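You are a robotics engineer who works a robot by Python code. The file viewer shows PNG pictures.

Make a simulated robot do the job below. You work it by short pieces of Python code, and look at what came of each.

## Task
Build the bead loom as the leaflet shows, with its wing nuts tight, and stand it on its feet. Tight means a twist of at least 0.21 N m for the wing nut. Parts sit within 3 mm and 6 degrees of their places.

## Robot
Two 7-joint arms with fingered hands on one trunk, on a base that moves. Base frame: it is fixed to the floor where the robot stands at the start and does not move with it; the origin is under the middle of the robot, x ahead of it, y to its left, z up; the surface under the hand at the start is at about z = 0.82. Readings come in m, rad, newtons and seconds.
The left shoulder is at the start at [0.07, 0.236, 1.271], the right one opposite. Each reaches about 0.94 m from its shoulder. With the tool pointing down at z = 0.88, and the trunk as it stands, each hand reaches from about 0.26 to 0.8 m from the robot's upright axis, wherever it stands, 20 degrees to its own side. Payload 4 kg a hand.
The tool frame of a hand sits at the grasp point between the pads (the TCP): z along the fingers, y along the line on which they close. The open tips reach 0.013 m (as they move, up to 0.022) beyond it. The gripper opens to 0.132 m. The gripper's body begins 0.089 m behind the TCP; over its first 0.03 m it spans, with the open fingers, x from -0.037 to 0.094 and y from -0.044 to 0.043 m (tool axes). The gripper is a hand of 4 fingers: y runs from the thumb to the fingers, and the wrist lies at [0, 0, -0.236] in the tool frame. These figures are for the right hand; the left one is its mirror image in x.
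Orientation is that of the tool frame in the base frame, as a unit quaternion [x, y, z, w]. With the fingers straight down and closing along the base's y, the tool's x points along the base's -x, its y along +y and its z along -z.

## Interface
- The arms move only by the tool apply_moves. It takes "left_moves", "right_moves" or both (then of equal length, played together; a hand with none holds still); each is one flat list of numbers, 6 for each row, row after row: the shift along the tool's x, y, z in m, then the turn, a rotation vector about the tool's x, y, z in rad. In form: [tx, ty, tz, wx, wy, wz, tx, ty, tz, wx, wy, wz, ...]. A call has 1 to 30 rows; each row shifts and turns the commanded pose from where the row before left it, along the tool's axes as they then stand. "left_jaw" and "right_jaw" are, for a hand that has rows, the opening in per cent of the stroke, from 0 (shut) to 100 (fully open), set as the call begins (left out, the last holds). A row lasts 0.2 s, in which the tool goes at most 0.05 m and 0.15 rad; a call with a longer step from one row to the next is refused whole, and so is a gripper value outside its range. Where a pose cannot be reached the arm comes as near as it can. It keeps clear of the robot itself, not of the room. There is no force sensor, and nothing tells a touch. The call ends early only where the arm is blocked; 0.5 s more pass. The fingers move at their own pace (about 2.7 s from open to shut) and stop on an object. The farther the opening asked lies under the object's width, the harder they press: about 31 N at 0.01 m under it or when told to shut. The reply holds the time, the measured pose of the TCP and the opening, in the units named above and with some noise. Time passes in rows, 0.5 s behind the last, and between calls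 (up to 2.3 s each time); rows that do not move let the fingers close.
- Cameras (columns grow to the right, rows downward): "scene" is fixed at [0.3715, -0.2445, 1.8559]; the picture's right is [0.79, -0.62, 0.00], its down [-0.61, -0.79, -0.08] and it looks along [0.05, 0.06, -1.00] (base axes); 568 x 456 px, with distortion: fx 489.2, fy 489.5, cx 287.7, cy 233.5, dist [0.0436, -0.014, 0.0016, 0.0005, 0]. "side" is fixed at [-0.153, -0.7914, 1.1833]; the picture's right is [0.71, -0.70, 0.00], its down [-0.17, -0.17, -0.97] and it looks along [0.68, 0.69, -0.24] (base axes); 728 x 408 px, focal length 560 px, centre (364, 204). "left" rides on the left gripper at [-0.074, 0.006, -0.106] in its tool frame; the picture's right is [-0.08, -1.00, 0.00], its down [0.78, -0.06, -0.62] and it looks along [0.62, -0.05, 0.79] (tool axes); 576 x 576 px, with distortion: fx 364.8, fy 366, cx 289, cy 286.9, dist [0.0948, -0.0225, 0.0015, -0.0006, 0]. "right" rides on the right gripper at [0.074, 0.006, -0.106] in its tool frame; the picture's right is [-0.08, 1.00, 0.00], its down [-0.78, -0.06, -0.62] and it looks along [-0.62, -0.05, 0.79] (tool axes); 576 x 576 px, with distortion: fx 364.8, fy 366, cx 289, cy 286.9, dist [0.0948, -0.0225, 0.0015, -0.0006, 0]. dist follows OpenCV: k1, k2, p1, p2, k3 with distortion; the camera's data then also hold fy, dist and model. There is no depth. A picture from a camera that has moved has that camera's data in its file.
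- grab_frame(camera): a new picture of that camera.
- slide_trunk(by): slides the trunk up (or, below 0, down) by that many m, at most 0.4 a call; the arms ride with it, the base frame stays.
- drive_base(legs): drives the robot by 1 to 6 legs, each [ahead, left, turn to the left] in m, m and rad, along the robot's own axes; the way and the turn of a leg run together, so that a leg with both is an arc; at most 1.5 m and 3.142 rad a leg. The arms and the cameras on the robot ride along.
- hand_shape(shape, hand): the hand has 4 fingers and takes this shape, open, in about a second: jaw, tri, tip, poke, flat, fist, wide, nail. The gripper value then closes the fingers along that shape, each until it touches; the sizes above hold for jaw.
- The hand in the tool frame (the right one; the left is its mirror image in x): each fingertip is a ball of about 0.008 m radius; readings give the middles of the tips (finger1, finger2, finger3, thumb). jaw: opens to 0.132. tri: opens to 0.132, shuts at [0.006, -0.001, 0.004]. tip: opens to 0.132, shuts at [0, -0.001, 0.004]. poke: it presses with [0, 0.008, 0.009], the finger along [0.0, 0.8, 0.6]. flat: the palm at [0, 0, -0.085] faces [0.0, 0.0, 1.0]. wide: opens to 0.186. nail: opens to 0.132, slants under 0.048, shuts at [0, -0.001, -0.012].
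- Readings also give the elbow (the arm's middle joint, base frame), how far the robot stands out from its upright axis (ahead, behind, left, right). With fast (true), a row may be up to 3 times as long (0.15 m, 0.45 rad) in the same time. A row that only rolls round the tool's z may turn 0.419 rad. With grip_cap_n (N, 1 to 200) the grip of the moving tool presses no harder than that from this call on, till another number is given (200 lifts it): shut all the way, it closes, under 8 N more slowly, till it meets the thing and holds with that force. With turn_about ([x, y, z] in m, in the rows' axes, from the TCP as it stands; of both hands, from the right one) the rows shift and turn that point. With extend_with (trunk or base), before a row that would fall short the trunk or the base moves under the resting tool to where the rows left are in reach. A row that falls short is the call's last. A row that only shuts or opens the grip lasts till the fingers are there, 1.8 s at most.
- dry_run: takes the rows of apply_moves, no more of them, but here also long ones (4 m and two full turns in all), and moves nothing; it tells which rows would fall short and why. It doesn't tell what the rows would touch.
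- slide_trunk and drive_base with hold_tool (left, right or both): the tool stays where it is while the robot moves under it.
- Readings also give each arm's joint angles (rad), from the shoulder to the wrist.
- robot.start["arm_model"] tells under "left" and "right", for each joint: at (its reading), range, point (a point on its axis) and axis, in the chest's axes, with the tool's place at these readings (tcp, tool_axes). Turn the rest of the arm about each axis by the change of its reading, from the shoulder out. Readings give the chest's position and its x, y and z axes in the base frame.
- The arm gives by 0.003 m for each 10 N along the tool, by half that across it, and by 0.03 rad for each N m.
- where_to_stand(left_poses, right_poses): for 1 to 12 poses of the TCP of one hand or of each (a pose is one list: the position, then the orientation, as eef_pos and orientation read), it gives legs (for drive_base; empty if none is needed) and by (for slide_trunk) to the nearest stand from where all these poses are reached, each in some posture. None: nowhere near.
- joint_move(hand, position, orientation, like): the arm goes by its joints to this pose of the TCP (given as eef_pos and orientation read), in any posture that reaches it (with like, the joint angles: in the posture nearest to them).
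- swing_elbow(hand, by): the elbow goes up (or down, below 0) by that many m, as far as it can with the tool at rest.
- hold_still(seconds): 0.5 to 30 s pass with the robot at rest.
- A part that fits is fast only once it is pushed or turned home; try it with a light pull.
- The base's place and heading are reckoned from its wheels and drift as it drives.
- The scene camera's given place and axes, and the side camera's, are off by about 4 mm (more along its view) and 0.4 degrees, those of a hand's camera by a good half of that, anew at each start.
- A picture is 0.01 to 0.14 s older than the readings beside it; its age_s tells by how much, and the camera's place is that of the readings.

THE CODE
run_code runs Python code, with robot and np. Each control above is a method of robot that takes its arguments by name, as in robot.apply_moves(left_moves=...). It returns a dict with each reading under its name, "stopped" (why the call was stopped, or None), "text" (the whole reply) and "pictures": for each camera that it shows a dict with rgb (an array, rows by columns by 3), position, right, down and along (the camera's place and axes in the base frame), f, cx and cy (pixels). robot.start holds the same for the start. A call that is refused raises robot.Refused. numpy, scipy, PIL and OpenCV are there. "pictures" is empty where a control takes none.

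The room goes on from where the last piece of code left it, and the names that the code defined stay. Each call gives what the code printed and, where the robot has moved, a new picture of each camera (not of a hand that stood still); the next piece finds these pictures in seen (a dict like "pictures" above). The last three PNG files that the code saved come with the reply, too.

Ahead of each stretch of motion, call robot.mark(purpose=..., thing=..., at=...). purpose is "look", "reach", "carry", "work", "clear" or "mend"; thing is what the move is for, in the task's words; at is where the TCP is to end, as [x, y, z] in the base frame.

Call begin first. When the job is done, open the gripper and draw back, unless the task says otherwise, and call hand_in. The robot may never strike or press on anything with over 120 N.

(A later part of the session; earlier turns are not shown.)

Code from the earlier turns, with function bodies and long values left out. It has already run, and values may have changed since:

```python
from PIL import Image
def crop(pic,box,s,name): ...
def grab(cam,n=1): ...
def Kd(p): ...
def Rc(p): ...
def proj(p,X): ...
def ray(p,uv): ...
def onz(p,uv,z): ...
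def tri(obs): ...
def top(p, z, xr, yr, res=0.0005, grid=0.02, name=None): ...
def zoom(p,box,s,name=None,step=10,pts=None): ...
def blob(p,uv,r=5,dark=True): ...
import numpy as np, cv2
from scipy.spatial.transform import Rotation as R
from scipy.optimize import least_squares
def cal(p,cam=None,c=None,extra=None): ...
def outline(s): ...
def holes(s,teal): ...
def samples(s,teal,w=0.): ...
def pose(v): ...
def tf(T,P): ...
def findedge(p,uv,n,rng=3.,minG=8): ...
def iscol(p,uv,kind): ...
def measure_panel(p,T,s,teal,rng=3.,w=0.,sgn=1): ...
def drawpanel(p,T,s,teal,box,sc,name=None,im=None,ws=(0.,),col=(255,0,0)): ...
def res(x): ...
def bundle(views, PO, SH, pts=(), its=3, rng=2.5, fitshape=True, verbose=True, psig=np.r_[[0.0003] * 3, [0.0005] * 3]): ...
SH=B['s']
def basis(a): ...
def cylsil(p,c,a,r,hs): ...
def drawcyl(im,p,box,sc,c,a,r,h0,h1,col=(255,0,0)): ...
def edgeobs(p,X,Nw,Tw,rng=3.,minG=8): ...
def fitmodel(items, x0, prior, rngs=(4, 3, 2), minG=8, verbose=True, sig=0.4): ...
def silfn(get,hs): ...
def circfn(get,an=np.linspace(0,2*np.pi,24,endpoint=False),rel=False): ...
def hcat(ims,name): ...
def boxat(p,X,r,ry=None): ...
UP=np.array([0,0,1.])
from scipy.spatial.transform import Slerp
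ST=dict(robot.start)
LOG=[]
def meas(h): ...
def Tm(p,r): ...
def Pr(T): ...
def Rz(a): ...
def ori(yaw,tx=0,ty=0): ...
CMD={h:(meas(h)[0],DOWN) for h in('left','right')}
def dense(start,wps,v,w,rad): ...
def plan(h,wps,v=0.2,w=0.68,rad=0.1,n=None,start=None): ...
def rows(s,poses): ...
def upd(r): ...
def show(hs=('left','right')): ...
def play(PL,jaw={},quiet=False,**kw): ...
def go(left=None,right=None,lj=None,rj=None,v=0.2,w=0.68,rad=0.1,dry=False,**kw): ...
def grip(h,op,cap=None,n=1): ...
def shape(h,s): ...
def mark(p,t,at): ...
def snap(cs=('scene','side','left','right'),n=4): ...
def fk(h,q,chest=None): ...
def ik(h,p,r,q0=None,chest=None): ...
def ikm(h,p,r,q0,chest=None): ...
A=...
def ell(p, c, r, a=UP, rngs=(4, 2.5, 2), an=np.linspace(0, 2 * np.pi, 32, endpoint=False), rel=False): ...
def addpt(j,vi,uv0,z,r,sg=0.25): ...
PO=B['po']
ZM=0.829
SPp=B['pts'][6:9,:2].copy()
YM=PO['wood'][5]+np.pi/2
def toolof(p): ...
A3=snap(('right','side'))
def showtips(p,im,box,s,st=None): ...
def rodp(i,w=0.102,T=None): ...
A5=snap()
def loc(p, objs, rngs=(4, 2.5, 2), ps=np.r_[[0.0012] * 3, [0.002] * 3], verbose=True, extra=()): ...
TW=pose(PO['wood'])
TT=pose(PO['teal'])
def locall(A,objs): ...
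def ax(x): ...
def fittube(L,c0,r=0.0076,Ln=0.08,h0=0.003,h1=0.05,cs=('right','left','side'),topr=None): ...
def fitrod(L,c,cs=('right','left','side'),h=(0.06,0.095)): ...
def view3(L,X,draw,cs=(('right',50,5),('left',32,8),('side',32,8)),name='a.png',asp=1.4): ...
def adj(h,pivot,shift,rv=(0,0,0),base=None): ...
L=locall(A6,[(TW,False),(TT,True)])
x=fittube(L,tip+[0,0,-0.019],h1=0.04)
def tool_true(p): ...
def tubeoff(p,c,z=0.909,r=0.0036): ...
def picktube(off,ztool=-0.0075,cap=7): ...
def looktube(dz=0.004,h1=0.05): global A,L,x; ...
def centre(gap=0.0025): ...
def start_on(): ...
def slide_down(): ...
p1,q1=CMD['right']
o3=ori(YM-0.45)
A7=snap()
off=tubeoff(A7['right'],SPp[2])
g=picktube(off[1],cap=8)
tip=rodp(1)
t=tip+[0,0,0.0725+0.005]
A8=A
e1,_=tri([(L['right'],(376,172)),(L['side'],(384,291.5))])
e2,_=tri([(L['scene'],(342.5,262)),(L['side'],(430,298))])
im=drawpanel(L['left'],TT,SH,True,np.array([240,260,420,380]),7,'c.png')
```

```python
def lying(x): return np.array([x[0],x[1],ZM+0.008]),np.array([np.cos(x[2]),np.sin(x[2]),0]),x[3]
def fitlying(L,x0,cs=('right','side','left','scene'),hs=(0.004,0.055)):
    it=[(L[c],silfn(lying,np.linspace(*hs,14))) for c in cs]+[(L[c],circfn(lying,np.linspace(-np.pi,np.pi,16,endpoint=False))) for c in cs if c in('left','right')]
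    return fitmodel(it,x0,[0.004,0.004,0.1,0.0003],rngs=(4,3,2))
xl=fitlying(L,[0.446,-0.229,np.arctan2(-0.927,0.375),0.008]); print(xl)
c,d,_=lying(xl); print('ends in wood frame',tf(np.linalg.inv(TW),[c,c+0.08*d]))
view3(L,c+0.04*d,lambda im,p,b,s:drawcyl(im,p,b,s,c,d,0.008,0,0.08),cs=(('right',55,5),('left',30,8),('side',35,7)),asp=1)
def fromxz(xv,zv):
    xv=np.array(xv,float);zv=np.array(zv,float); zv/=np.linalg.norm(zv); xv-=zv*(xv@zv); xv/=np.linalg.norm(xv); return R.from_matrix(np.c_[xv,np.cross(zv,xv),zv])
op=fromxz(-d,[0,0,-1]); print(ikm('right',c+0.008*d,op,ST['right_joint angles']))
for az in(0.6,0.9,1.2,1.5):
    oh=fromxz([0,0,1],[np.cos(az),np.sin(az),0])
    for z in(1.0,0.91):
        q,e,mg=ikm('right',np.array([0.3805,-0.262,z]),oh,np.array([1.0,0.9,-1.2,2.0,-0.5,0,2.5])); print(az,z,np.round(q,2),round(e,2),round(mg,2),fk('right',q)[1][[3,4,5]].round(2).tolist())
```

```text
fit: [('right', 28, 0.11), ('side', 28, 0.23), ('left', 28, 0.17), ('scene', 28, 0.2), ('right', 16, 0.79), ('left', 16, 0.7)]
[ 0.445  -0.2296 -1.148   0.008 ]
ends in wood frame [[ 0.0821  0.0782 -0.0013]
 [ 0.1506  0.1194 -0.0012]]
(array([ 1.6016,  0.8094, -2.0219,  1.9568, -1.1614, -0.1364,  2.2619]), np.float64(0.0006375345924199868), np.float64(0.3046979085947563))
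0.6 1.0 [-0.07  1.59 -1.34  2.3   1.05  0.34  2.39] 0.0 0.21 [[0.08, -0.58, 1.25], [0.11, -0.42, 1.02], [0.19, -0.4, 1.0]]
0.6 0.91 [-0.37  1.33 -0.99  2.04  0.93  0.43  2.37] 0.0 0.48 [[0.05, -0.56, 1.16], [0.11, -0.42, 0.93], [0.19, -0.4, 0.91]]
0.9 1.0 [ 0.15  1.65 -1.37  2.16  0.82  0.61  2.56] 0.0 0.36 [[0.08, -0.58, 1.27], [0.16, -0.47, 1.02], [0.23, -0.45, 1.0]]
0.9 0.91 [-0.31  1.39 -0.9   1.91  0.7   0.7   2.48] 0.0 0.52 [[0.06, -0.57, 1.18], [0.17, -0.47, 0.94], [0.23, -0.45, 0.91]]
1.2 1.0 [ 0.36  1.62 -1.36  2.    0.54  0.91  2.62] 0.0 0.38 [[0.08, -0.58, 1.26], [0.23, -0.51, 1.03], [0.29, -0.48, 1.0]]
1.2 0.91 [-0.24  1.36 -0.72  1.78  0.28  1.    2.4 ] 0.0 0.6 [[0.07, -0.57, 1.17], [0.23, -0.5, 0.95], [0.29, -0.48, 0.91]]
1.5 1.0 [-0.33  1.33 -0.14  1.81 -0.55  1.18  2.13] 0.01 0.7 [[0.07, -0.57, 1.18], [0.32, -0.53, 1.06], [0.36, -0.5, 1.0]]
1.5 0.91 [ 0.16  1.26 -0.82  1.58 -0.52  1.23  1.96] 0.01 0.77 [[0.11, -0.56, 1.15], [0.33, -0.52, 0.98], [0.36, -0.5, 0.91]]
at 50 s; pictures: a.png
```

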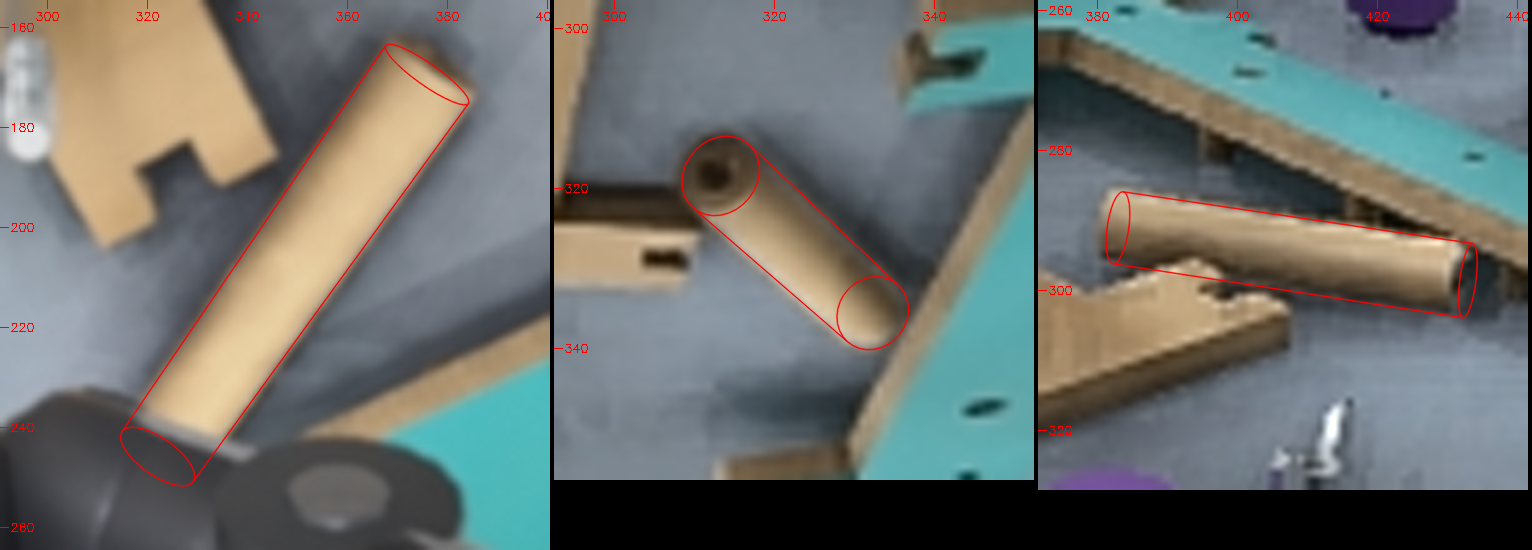

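```python
def toolview(p,Tt,plane='x',xr=(-0.09,0.12),zr=(-0.15,0.03),res=0.0003,off=0.):
    ys=np.arange(xr[0],xr[1],res); zs=np.arange(zr[0],zr[1],res); Z,Y=np.meshgrid(zs,ys,indexing='ij'); O=np.full_like(Z,off)
    P=np.stack([O,Y,Z] if plane=='x' else [Y,O,Z],-1); uv=proj(p,tf(Tt,P)).astype(np.float32); im=cv2.remap(p['rgb'],uv[...,0],uv[...,1],cv2.INTER_CUBIC); ov=im.copy()
    for y in np.arange(np.ceil(xr[0]*100)/100,xr[1],0.01):
        c=int((y-xr[0])/res); cv2.line(ov,(c,0),(c,im.shape[0]),(255,255,0),1); cv2.putText(im,'%d'%round(y*1000),(c-10,12),0,0.35,(255,0,0),1)
    for z in np.arange(np.ceil(zr[0]*100)/100,zr[1],0.01):
        r=int((z-zr[0])/res); cv2.line(ov,(0,r),(im.shape[1],r),(255,255,0),1); cv2.putText(im,'%d'%round(z*1000),(0,r),0,0.35,(255,0,0),1)
    return cv2.addWeighted(im,0.8,ov,0.2,0)
hcat([toolview(A3['right'],toolof(A3['right'])),toolview(A3['side'],toolof(A3['right']))],'a.png')
hcat([toolview(A5['left'],toolof(A5['right']),'y',(-0.07,0.11),(-0.25,0.03),0.0004),toolview(A8['side'],toolof(A8['right']),'y',(-0.07,0.11),(-0.25,0.03),0.0004)],'b.png')
```

```text
at 50 s; pictures: a.png, b.png
```

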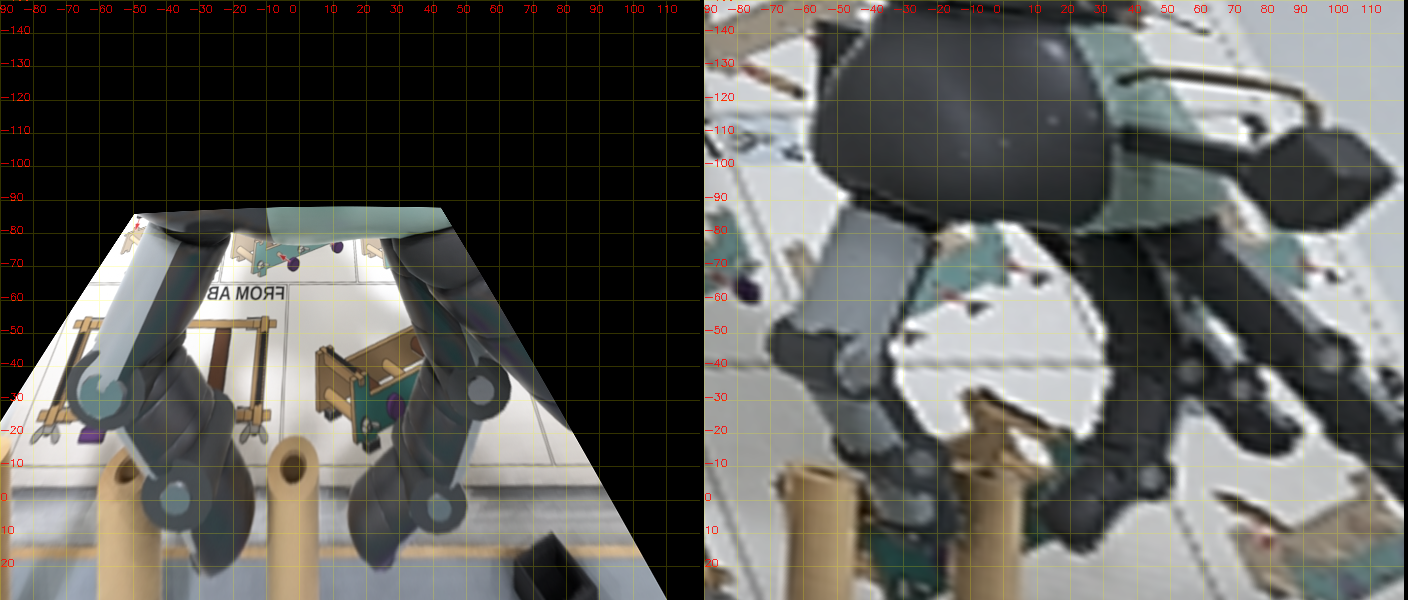

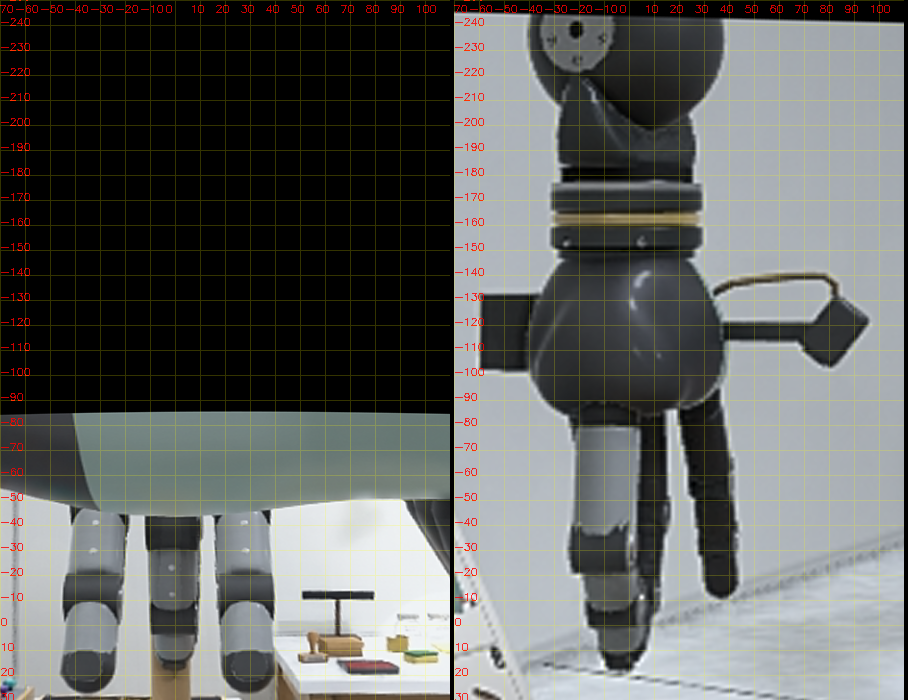

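```python
_upd=upd
PICS=[]
def upd(r):
    _upd(r)
    if r.get('pictures'): PICS.append((r.get('t'),{c:cal(dict(p,cam=c,st=dict(ST))) for c,p in r['pictures'].items()}))
e1=c-0.0017*d; n=np.cross(UP,d); print(e1,d,n,op.as_matrix())
g=e1+0.0055*d+0.001*n; g[2]=ZM+0.0135
mark('mend','fallen spacer',g)
shape('right','jaw')
go(right=[(g+0.02*n+[0,0,0.15],op,0.045),(g+0.012*n+[0,0,0.09],op,0.08),(g+[0,0,0.025],op,0.08)],rj=0.025)
print(np.array(ST['right_fingertips']))
A=snap(); L=locall(A,[(TW,False),(TT,True)]); Tt=tool_true(L['right'])
print('tube end in tool',tf(np.linalg.inv(Tt),[e1,e1+0.08*d]))
p=L['right']; box=np.array([170,130,420,350]); im=zoom(p,box,4,None,20); drawcyl(im,p,box,4,e1,d,0.008,0,0.08); Image.fromarray(im).save('a.png')
```

```text
[ 0.4443 -0.2281  0.837 ] [ 0.4103 -0.9119  0.    ] [ 0.9119  0.4103 -0.    ] [[-0.4103  0.9119  0.    ]
 [ 0.9119  0.4103  0.    ]
 [ 0.      0.     -1.    ]]
None 0.1315 [[ 0.0232  0.0738  0.0054]
 [ 0.0002  0.0702  0.0073]
 [-0.0232  0.0738  0.0043]
 [ 0.0001 -0.0679  0.0069]]
t 56.2 rows 20
right pos [ 0.4459 -0.2329  0.8688] err mm [-1.5 -0.2  1.3] rot err mrad [ 2.2  3.4 -0.8] open 0.0237 j [ 1.8   0.77 -2.18  2.04 -1.1  -0.04  2.36]
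[[ 0.0236  0.0196  0.0052]
 [-0.0005  0.02    0.0052]
 [-0.0236  0.02    0.0052]
 [ 0.0003 -0.0216  0.0042]]
 loc left 293 med 0.11 [ 0.   0.3 -1.   0.1  0.3 -0.4]
 loc right 182 med 0.14 [ 0.8  0.1 -0.7 -0.1  0.4  0. ]
tube end in tool [[ 0.0051  0.0002  0.0322]
 [-0.0749  0.0001  0.0321]]
at 56 s; pictures: scene, right, side, a.png
```

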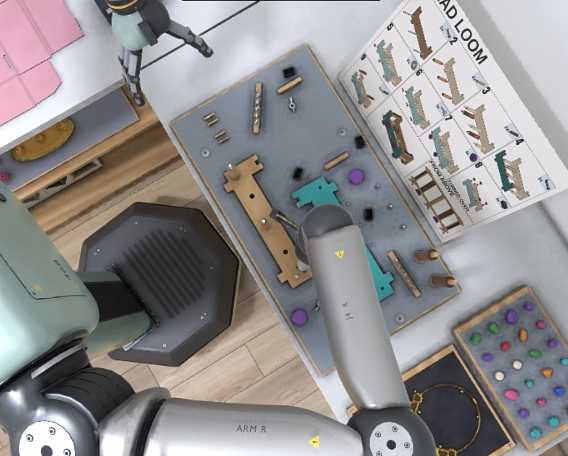

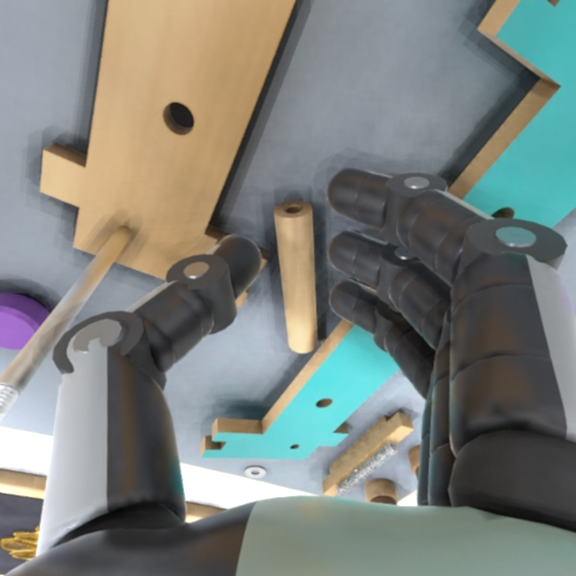

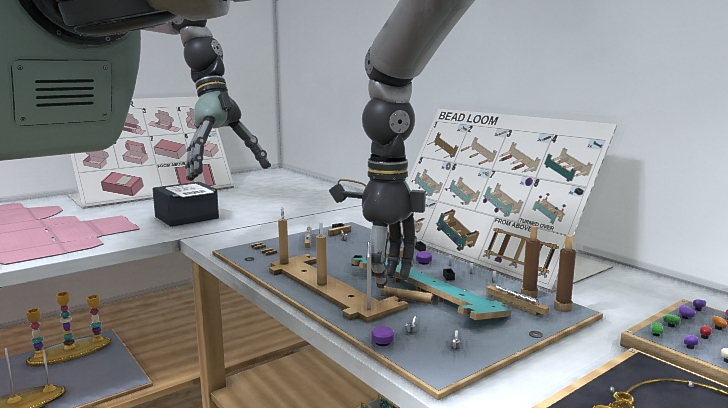

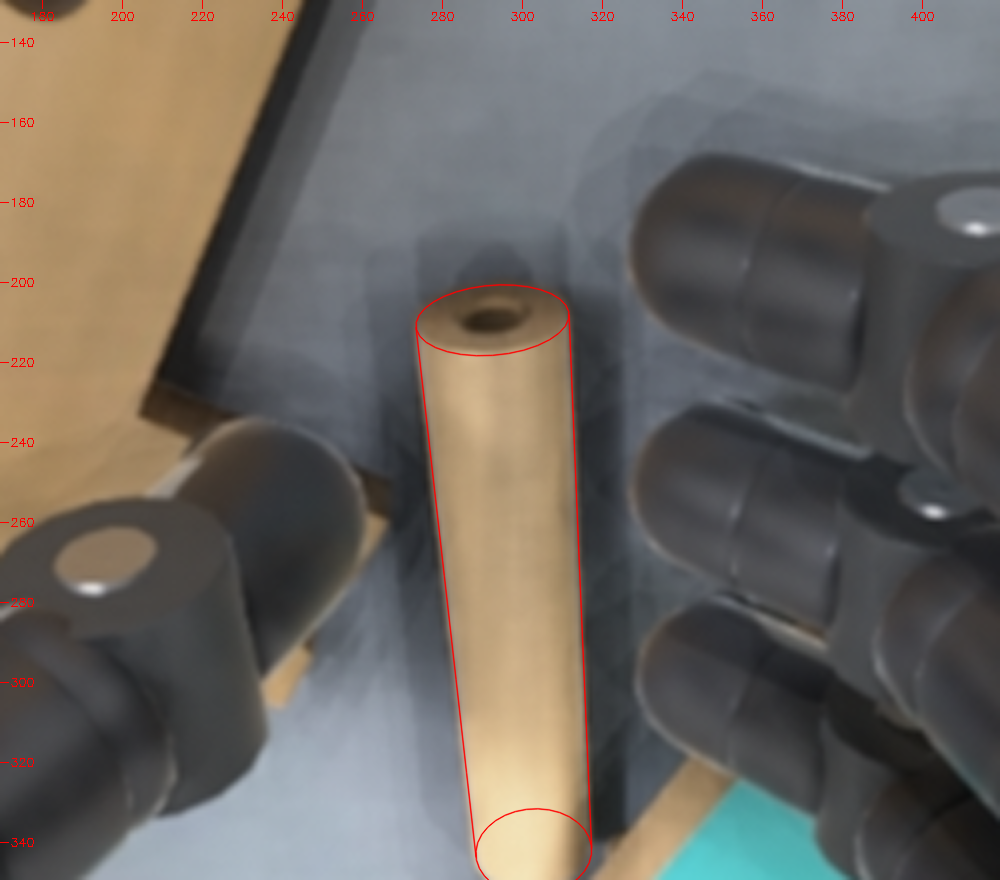

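```python
Tg=Tt.copy(); Tg[2,3]=ZM+0.0135
E=tf(TT,np.c_[np.linspace(-0.1,0.1,401),np.full(401,0.048),np.zeros(401)]); Et=tf(np.linalg.inv(Tg),E)
for xx in(-0.031,-0.023,-0.015,0): print(xx,Et[np.argmin(abs(Et[:,0]-xx))])
for nm,P in(('dip',[-0.023,0.036,-0.011]),('tip',[-0.023,0.02,0.005])): print(nm,np.linalg.norm(Et-P,axis=1).min())
print('thumb in wood frame',tf(np.linalg.inv(TW)@Tg,[0,-0.0216,0.004]))
```

```text
-0.031 [-0.031   0.0367 -0.0084]
-0.023 [-0.0229  0.0416 -0.0084]
-0.015 [-0.0152  0.0463 -0.0084]
0 [-0.0002  0.0553 -0.0085]
dip 0.005423139428924513
tip 0.022839277976338227
thumb in wood frame [0.0962 0.0614 0.0003]
at 56 s; pictures: none, as the robot has not moved
```

```python
p0,q0=CMD['right']; bias=p0-Tt[:3,3]
pc=e1+0.006*d; pc[2]=ZM+0.0175; q1=Rz(-0.14)*op; g=pc+bias*[1,1,0.5]
go(right=[(g+[0,0,0.012],q1),(g,q1)],rj=0.0205,v=0.035)
grip('right',0.008,cap=4)
A=snap(('right','side'))
U=TW[:3,0]; Vv=TW[:3,1]; qp=fromxz(-U,[0,0,-1])
pe=tf(TW,[0.031,0.081,0]); pe[2]=pc[2]; ge=pe+bias*[1,1,0.5]
print(g,ge)
go(right=[(g-0.025*U+0.003*Vv,q1),(g*0.2+ge*0.8+0.001*Vv,Rz(-0.12)*q1),(ge,qp)],v=0.04,w=0.35)
A=snap(); L=locall(A,[(TW,False),(TT,True)])
e0=tf(TW,[0.025,0.081,0]); xl=fitlying(L,[e0[0],e0[1],np.arctan2(U[1],U[0]),0.008],cs=('right','side','left'),hs=(0.03,0.075)); print(xl)
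c,d,_=lying(xl); print('ends in wood frame',tf(np.linalg.inv(TW),[c,c+0.08*d]))
view3(L,c+0.03*d,lambda im,p,b,s:drawcyl(im,p,b,s,c,d,0.008,0,0.08),cs=(('right',80,3.5),('left',30,8),('side',35,7)),asp=1)
```

```text
t 57.7 rows 5
right pos [ 0.4459 -0.2336  0.8457] err mm [-1.9 -0.2  0.1] rot err mrad [ 1.2  1.6 -0.6] open 0.0205 j [ 1.69  0.78 -2.12  2.   -1.11 -0.11  2.45]
t 58.6 rows 1
right pos [ 0.4461 -0.2335  0.846 ] err mm [-1.7 -0.1  0.4] rot err mrad [1.2 1.6 1. ] open 0.0152 j [ 1.69  0.78 -2.12  2.   -1.11 -0.11  2.45]
[[ 0.0228  0.0148  0.0043]
 [ 0.0005  0.0158  0.0049]
 [-0.023   0.0149  0.0048]
 [ 0.0003 -0.0135  0.0029]]
[ 0.4478 -0.2334  0.8456] [ 0.4549 -0.1791  0.8456]
t 61.1 rows 11
right pos [ 0.4545 -0.1778  0.846 ] err mm [-0.4  1.3  0.4] rot err mrad [-3.8  7.3  2.7] open 0.0106 j [ 1.65  0.64 -2.04  1.95 -1.16 -0.09  2.96]
 loc left 212 med 0.20 [-0.3 -0.3 -0.4 -1.3  1.2  0.5]
 loc right 67 med 0.18 [-0.4  0.5  1.1  3.2 -1.2 -1.8]
  fit: [('right', 28, 0.05), ('side', 28, 0.53), ('left', 23, 0.49), ('right', 14, 0.58), ('left', 16, 0.29)]
[ 0.456  -0.1757 -1.7569  0.0081]
ends in wood frame [[ 0.0272  0.0827 -0.0013]
 [ 0.107   0.0774 -0.0012]]
at 61 s; pictures: scene, right, side, a.png
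```

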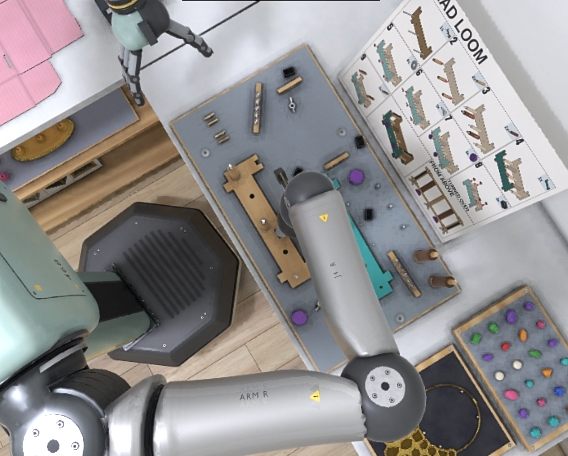

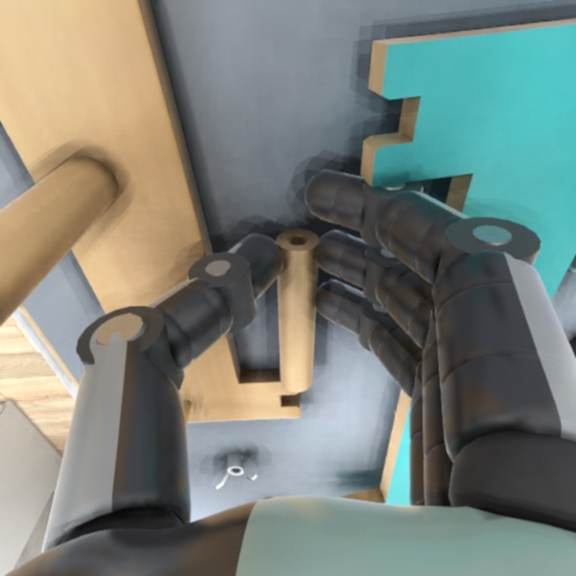

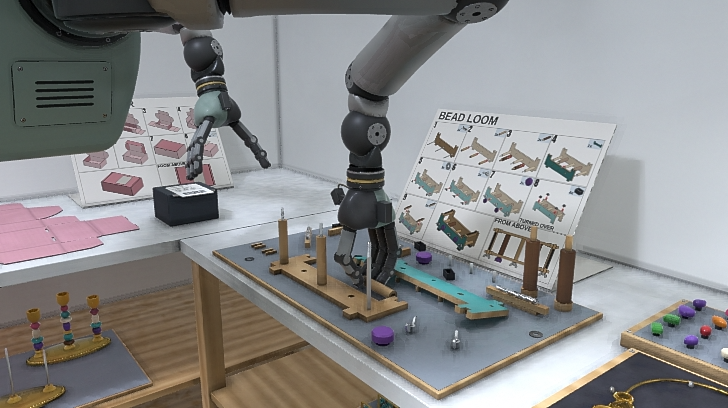

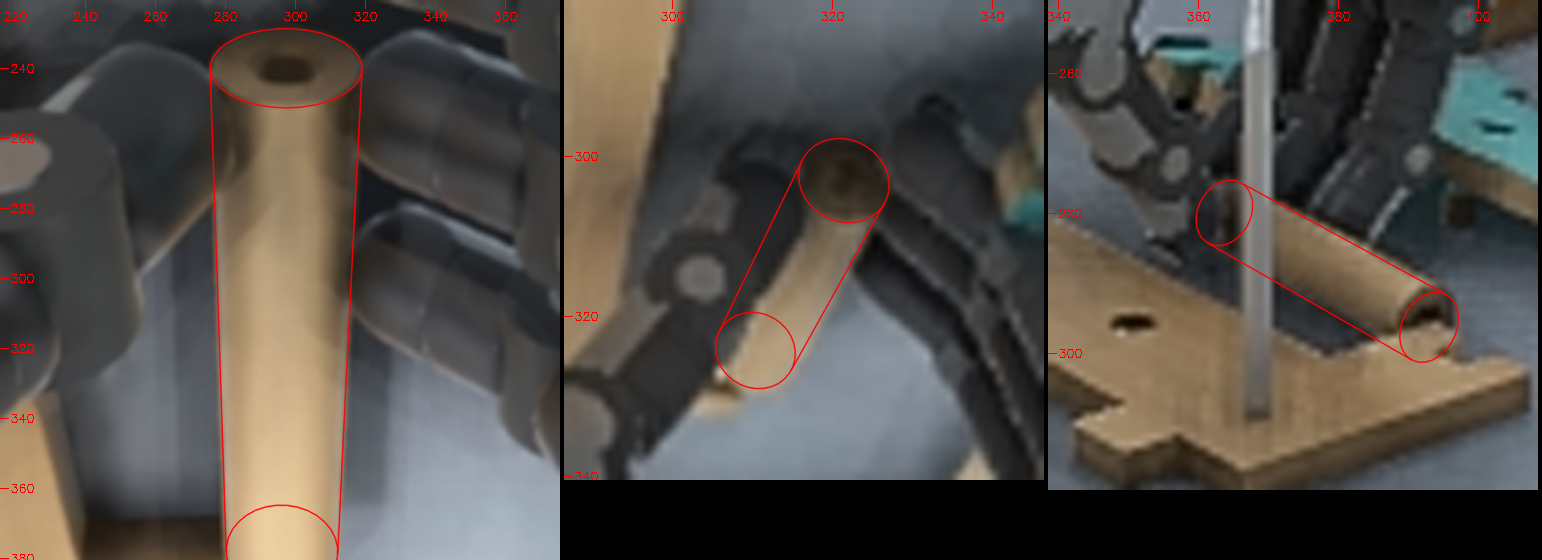

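```python
Tt=tool_true(L['right']); p0,q0=CMD['right']; bias=p0-Tt[:3,3]; print(bias)
pc=c+0.032*d; pc[2]=ZM+0.0135; g=pc+bias*[1,1,0.5]+0.0005*Vv; q2=Rz(-0.03)*qp
print(ikm('right',g,q2,ST['right_joint angles']))
grip('right',0.0215)
go(right=[(g*0.7+p0*0.3+[0,0,0.001],qp),(g,qp)],v=0.04)
grip('right',0,cap=5)
go(right=[(g+[0,0,0.03],qp)],v=0.035)
print(np.array(ST['right_fingertips']))
A=snap()
```

```text
[ 0.001   0.0008 -0.0002]
(array([ 1.5844,  0.7419, -1.9664,  1.9552, -1.2044, -0.132 ,  2.9062]), np.float64(0.0018806714326748623), np.float64(0.09579521033638061))
t 62.2 rows 1
right pos [ 0.4548 -0.1778  0.8458] err mm [-0.1  1.3  0.2] rot err mrad [-1.   7.1  2.7] open 0.0199 j [ 1.65  0.64 -2.04  1.95 -1.16 -0.09  2.96]
[[ 0.0223  0.0175  0.0046]
 [-0.0006  0.0201  0.0057]
 [-0.0227  0.0187  0.0052]
 [-0.0002 -0.0192  0.0041]]
t 63.5 rows 5
right pos [ 0.4525 -0.2031  0.8443] err mm [0.9 3.3 1.9] rot err mrad [0.2 2.8 5.6] open 0.021 j [ 1.65  0.72 -2.05  1.97 -1.15 -0.11  2.91]
t 64.2 rows 1
right pos [ 0.4524 -0.2044  0.8447] err mm [0.8 2.  2.3] rot err mrad [0.2 2.8 2.7] open 0.0104 j [ 1.65  0.72 -2.05  1.97 -1.16 -0.1   2.91]
[[ 0.0228  0.0133  0.0042]
 [-0.0001  0.0163  0.0065]
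 [-0.0231  0.0143  0.0058]
 [-0.0002 -0.0177  0.0038]]
t 65.9 rows 6
right pos [ 0.4503 -0.2072  0.8722] err mm [-1.3 -0.8 -0.2] rot err mrad [-2.5  5.8  2.7] open 0.0091 j [ 1.71  0.73 -2.03  2.02 -1.2  -0.06  2.93]
[[ 0.0228  0.0133  0.0042]
 [ 0.0007  0.0128  0.0052]
 [-0.0235  0.0128  0.0062]
 [ 0.0002 -0.0154  0.0039]]
at 66 s; pictures: scene, right, side
```

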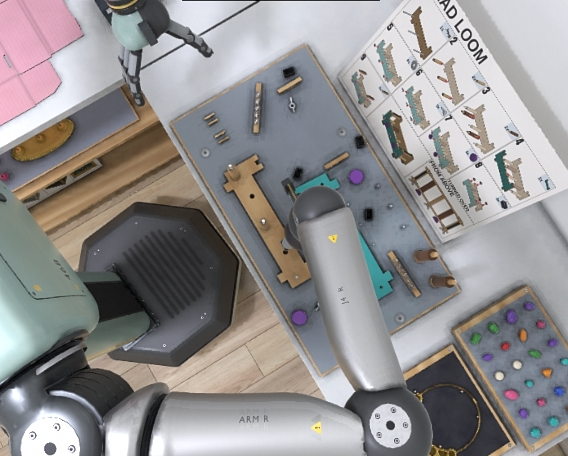

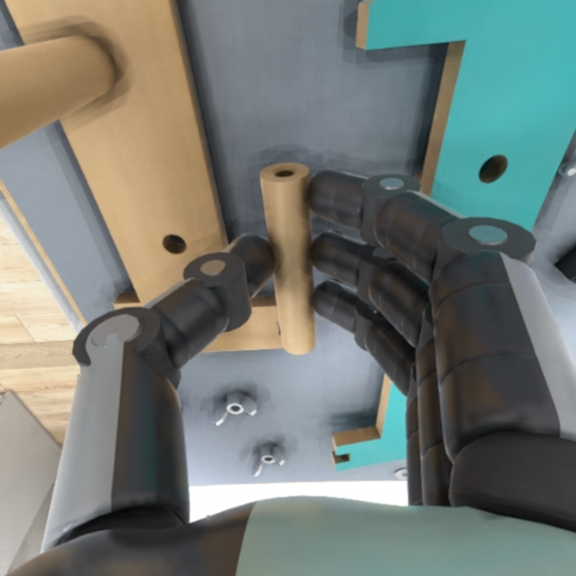

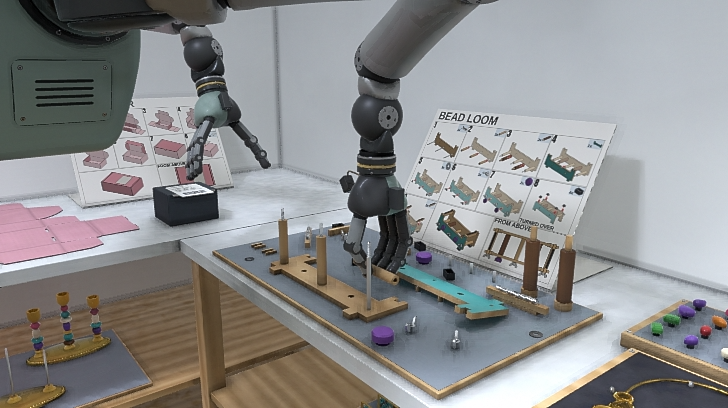

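```python
def refit(A,poses,free,cs=('scene','side','left','right'),rngs=(5,3.5,2.5,2),ps=np.r_[[0.0008]*3,[0.0012]*3],verbose=True):
    # poses: {name:(6-vector,teal)}; free: {name:sigma 6}; hand cameras get their own small corrections
    hs=[c for c in cs if c in('left','right')]; fn=list(free); x=np.zeros(6*len(hs)+6*len(fn))
    def un(x):
        V={c:(cal(A[c],extra=x[6*hs.index(c):][:6]) if c in hs else A[c]) for c in cs}
        return V,{k:(v[0]+(x[6*len(hs)+6*fn.index(k):][:6] if k in fn else 0)) for k,v in poses.items()}
    pr=np.concatenate([ps]*len(hs)+[free[k] for k in fn])
    sm={t:samples(SH,t)[0] for t in(False,True)}
    for rng in rngs:
        V,po=un(x); ms=[(c,k)+measure_panel(V[c],pose(po[k]),SH,poses[k][1],rng) for c in cs for k in poses]
        def res(x,split=False):
            V,po=un(x); r=[((proj(V[c],tf(pose(po[k]),sm[poses[k][1]][i]))-e)*n).sum(1)/0.4 for c,k,i,e,n in ms]
            if split: return r
            r=np.concatenate(r); return np.r_[np.sign(r)*np.sqrt(np.log1p(r*r)),x/pr]
        x=least_squares(res,x,x_scale=0.001).x
    V,po=un(x)
    if verbose:
        print(' ',[(m[0],m[1],len(r),round(float(np.median(np.abs(r)))*0.4,2)) for m,r in zip(ms,res(x,True)) if len(r)])
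        for k in fn: print('  ',k,po[k],'moved',np.round((po[k]-poses[k][0])*1000,1))
    return V,po
FLAT=np.array([0.005,0.005,1e-5,1e-5,1e-5,0.03]); FREE=np.array([0.005,0.005,0.005,0.03,0.03,0.03])
L,po=refit(A,{'wood':(PO['wood'],False),'teal':(PO['teal'],True)},{'wood':FLAT,'teal':FREE})
Tt=tool_true(L['right'])
def g6(x):
    a=Tt[:3,:3]@np.array([1,x[3],x[4]]); return tf(Tt,x[:3]),a/np.linalg.norm(a),0.008
it=[(L['right'],silfn(g6,np.r_[np.linspace(0.003,0.02,6),np.linspace(0.062,0.078,5)])),(L['right'],circfn(lambda x:(g6(x)[0]+0.08*g6(x)[1],g6(x)[1],0.008))),(L['left'],circfn(lambda x:(g6(x)[0]+0.08*g6(x)[1],g6(x)[1],0.008))),(L['side'],circfn(g6))]
xt=fitmodel(it,[-0.048,0,0.006,0,0],[0.004,0.003,0.004,0.05,0.05],rngs=(5,3,2)); print(xt)
cc,aa,_=g6(xt); view3(L,cc+0.04*aa,lambda im,p,b,s:drawcyl(im,p,b,s,cc,aa,0.008,0,0.08),cs=(('right',105,3),('left',30,8),('side',35,7)),asp=1)
```

```text
[('scene', 'wood', 133, 0.04), ('scene', 'teal', 78, 0.06), ('side', 'wood', 147, 0.1), ('side', 'teal', 136, 0.1), ('left', 'wood', 144, 0.11), ('left', 'teal', 136, 0.1), ('right', 'wood', 62, 0.13), ('right', 'teal', 72, 0.12)]
   wood [ 0.377  -0.1388  0.8382  0.0001  0.0001 -1.6934] moved [-0.1  0.  -0.   0.  -0.  -3.8]
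   teal [ 0.5407 -0.2688  0.8411  0.18    0.0059  1.42  ] moved [  3.9   2.6   0.3 -28.8   6.4 -32.7]
  fit: [('right', 20, 0.34), ('right', 23, 0.18), ('left', 24, 1.39), ('side', 24, 0.92)]
[-0.0485 -0.0005  0.0044 -0.0019  0.0081]
at 66 s; pictures: a.png
```

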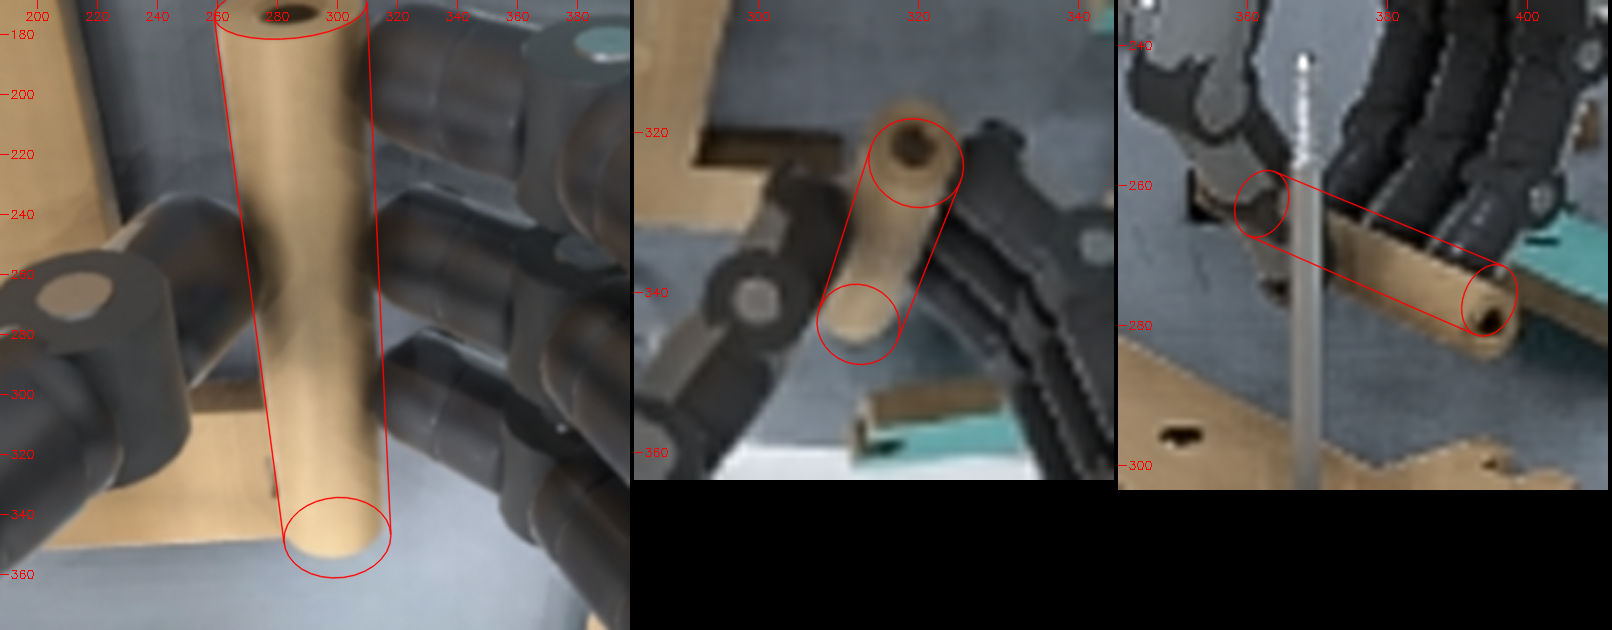

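```python
PO=po; TW=pose(PO['wood']); TT=pose(PO['teal'])
xt=fitmodel(it,[-0.048,0,0.0085,0,-0.01],[0.004,0.003,0.004,0.05,0.05],rngs=(3,3,2)); print(xt)
Aold=A
r=robot.hold_still(seconds=3); upd(r); print(ST['right_opening'],np.array(ST['right_fingertips']))
A=snap()
box=np.array([240,140,360,370]); hcat([zoom(Aold['right'],box,4,None,20),zoom(A['right'],box,4,None,20)],'a.png')
```

```text
fit: [('right', 21, 0.58), ('right', 19, 0.49), ('left', 24, 0.26), ('side', 24, 0.94)]
[-0.0494 -0.0005  0.0041 -0.0065  0.0587]
0.0091 [[ 0.0228  0.0133  0.0042]
 [ 0.0007  0.0128  0.0052]
 [-0.0235  0.0128  0.0062]
 [ 0.0002 -0.0154  0.0039]]
at 69 s; pictures: scene, side, a.png
```

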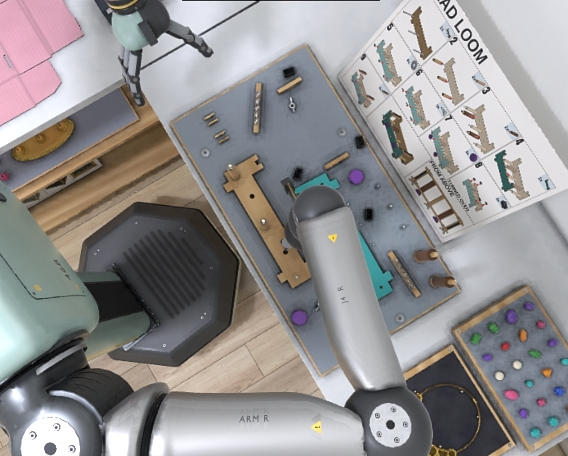

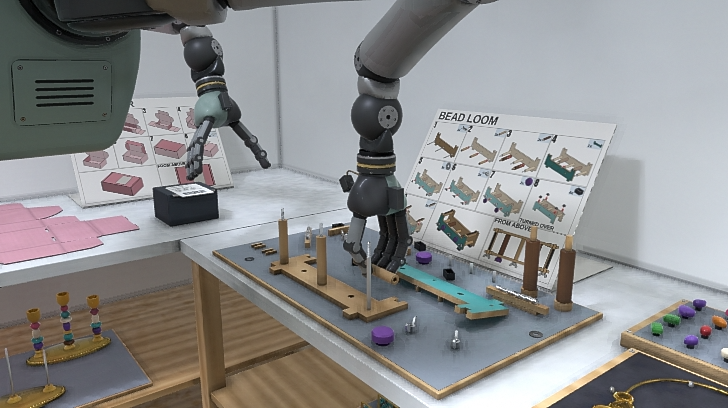

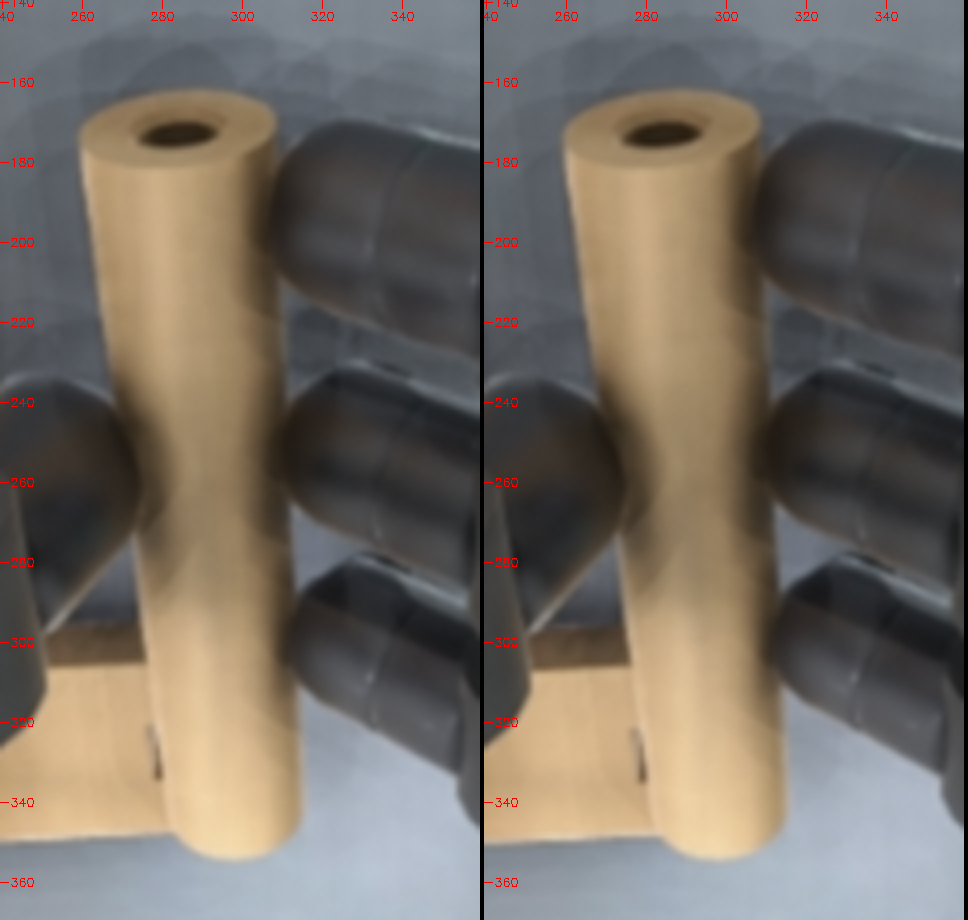

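```python
tip=rodp(1); oh=fromxz([0,0,1],[np.cos(1.3),np.sin(1.3),0]); cb=np.array([-0.0495,-0.0005,0.0085])
t=tip+[0,0,0.007]-oh.apply(cb); p0,q0=CMD['right']
sl=Slerp([0,1],R.concatenate([q0,oh]))
W=[(p0+[0.005,0,0.06],sl(0.08),0.1),(p0+[0.0,-0.01,0.115],sl(0.4)),(t+[0.025,0.01,0.015],sl(0.9)),(t,oh,0.05)]
go(right=W,dry=True,w=0.5)
go(right=W+[(t-[0,0,0.085],oh)],dry=True,w=0.5)
```

```text
21 every row is in reach
right fingertips at the last pose, as now bent (base frame): [[0.391, -0.269, 1.019], [0.392, -0.268, 0.996], [0.392, -0.268, 0.973], [0.363, -0.262, 0.996]]
23 every row is in reach
right fingertips at the last pose, as now bent (base frame): [[0.391, -0.269, 0.934], [0.391, -0.268, 0.911], [0.391, -0.268, 0.888], [0.363, -0.262, 0.911]]
at 69 s; pictures: scene, side
```

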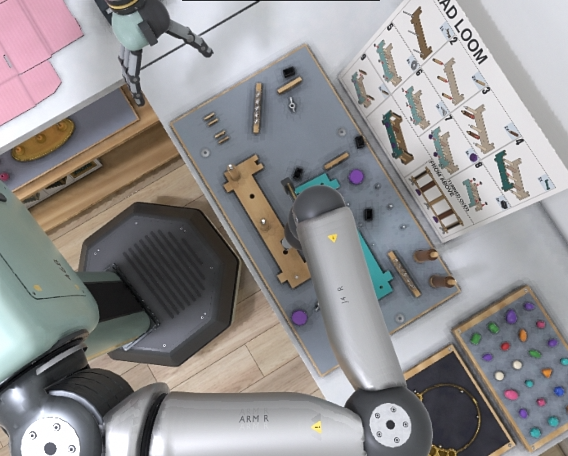

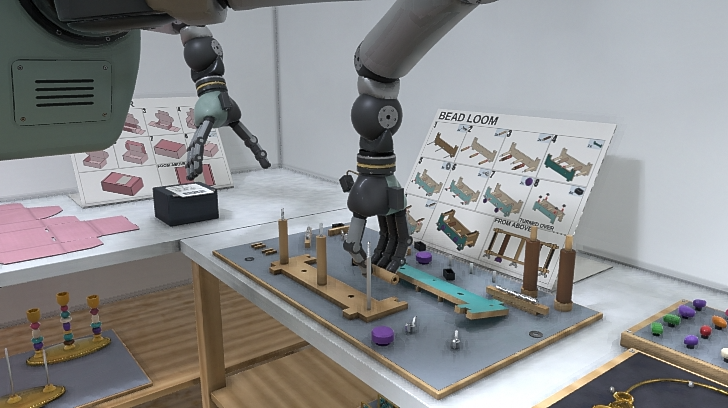

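```python
mark('mend','fallen spacer',t-[0,0,0.085])
go(right=W,w=0.5,v=0.15)
print(ST['right_opening'])
A=snap(); L=locall(A,[(TW,False),(TT,True)])
view3(L,tip+[0,0,0.03],lambda im,p,b,s:drawcyl(im,p,b,s,tip,UP,0.0026,-0.1,0,(0,255,0)),cs=(('right',100,3),('left',35,7),('side',35,7)),asp=1.5)
```

```text
t 73.7 rows 21
right pos [ 0.3766 -0.2699  0.9962] err mm [-1.5  0.6 -0.5] rot err mrad [-2.3 -1.7  0. ] open 0.0097 j [ 1.4   1.61 -2.31  1.94  0.37  1.03  2.56]
0.0097
 loc left 339 med 0.09 [-0.2  1.  -1.5 -0.1 -1.1  2. ]
 loc right 101 med 0.07 [ 0.3  1.5 -1.4 -1.6 -1.  -0.9]
at 74 s; pictures: scene, right, side, a.png
```

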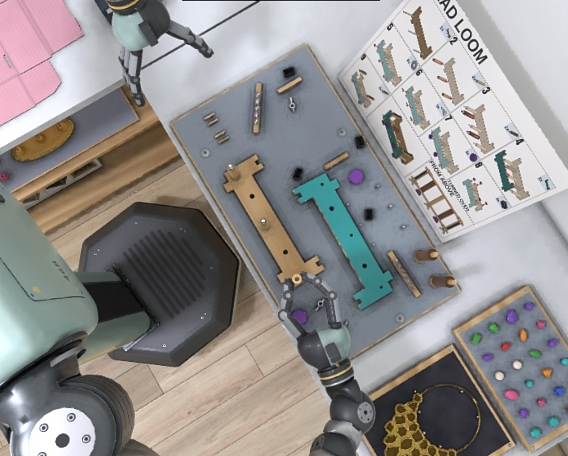

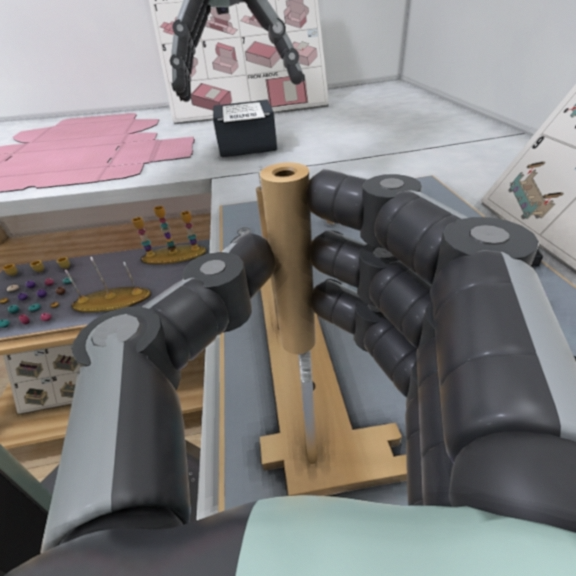

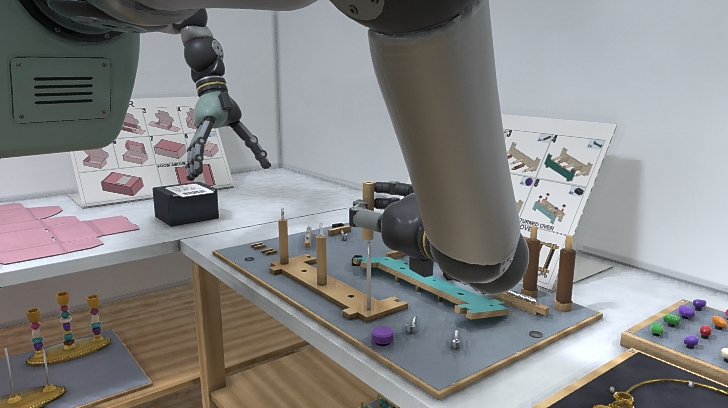

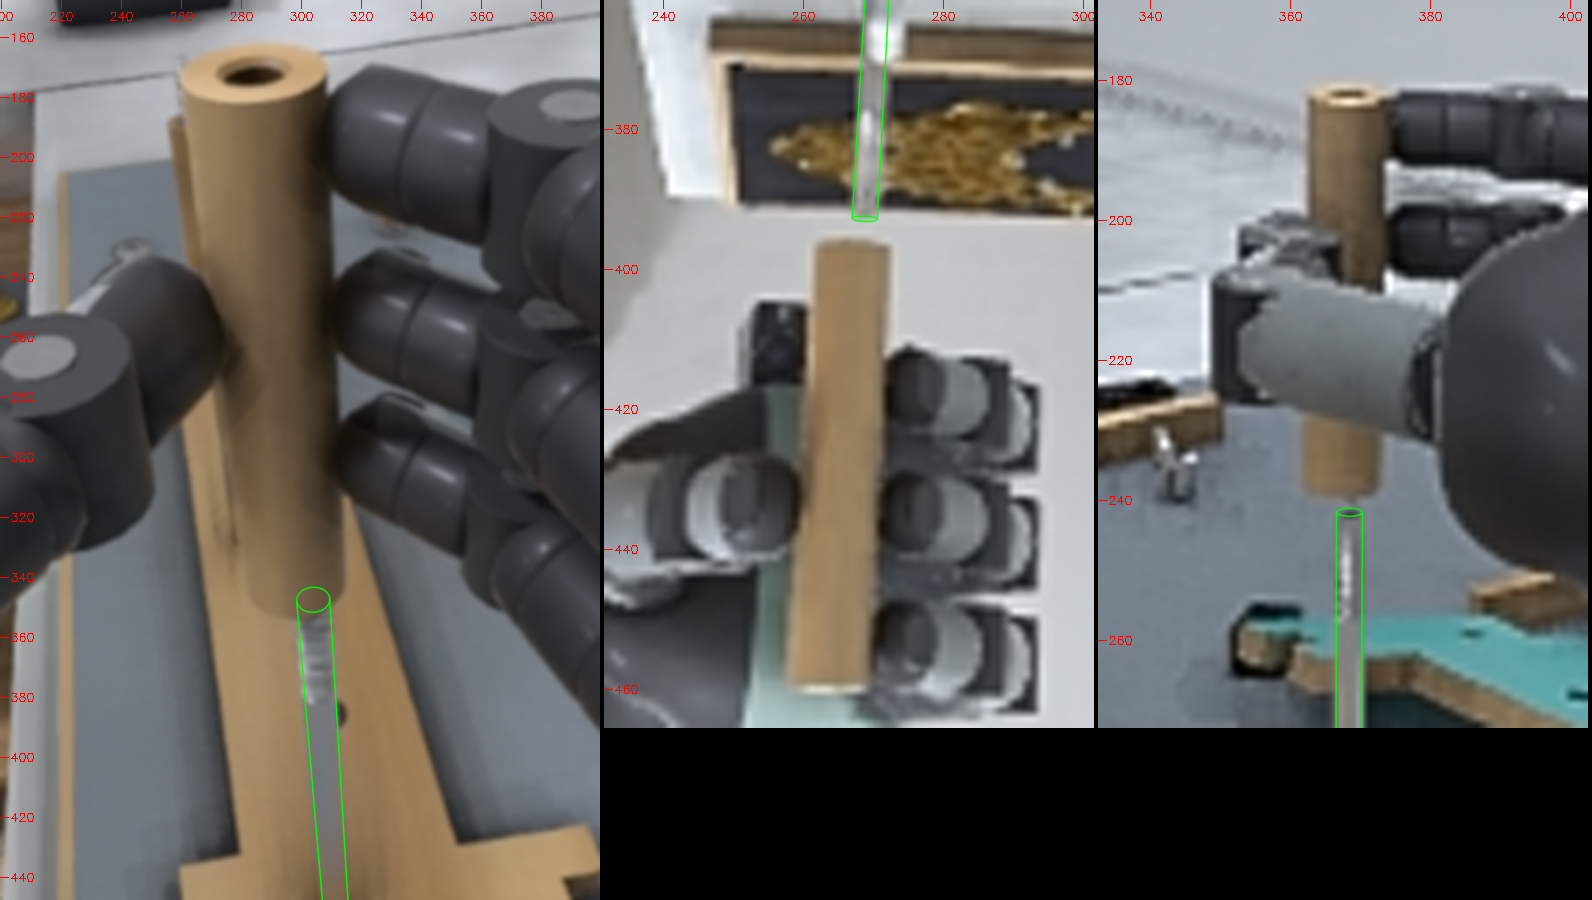

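```python
def fittube2(L,c0):
    g=lambda x:(x[:3],ax(x),0.008)
    it=[(L['left'],silfn(g,np.linspace(0.002,0.016,8))),(L['side'],silfn(g,np.r_[np.linspace(0.002,0.012,6),np.linspace(0.06,0.076,6)])),(L['right'],silfn(g,np.linspace(0.002,0.018,8)))]
    it+=[(L[c],circfn(g,np.linspace(-0.9,0.9,9),True)) for c in('left','side')]
    it+=[(L['right'],circfn(lambda x:(x[:3]+ax(x)*0.08,ax(x),0.008)))]
    return np.r_[fitmodel(it,np.r_[c0,0,0],[0.003,0.003,0.003,0.05,0.05],rngs=(4,3,2)),0.008]
def lookh(c0):
    global x
    x=fittube2(L,c0); print('tube',x,'off mm',(x[:3]-tip)*1000)
    view3(L,tip+[0,0,0.03],lambda im,p,b,s:(drawcyl(im,p,b,s,x[:3],ax(x),0.008,0,0.08),drawcyl(im,p,b,s,tip,UP,0.0026,-0.1,0,(0,255,0))),cs=(('right',80,3),('left',33,7),('side',33,7)),asp=1.6)
lookh(tip+[-0.0025,0,0.0065])
```

```text
fit: [('left', 16, 0.58), ('side', 23, 0.37), ('right', 16, 0.41), ('left', 9, 0.21), ('side', 9, 0.14), ('right', 21, 2.01)]
tube [ 0.3769 -0.263   0.9462  0.0127  0.0197  0.008 ] off mm [-3.0498 -0.8645  5.9749]
at 74 s; pictures: a.png
```

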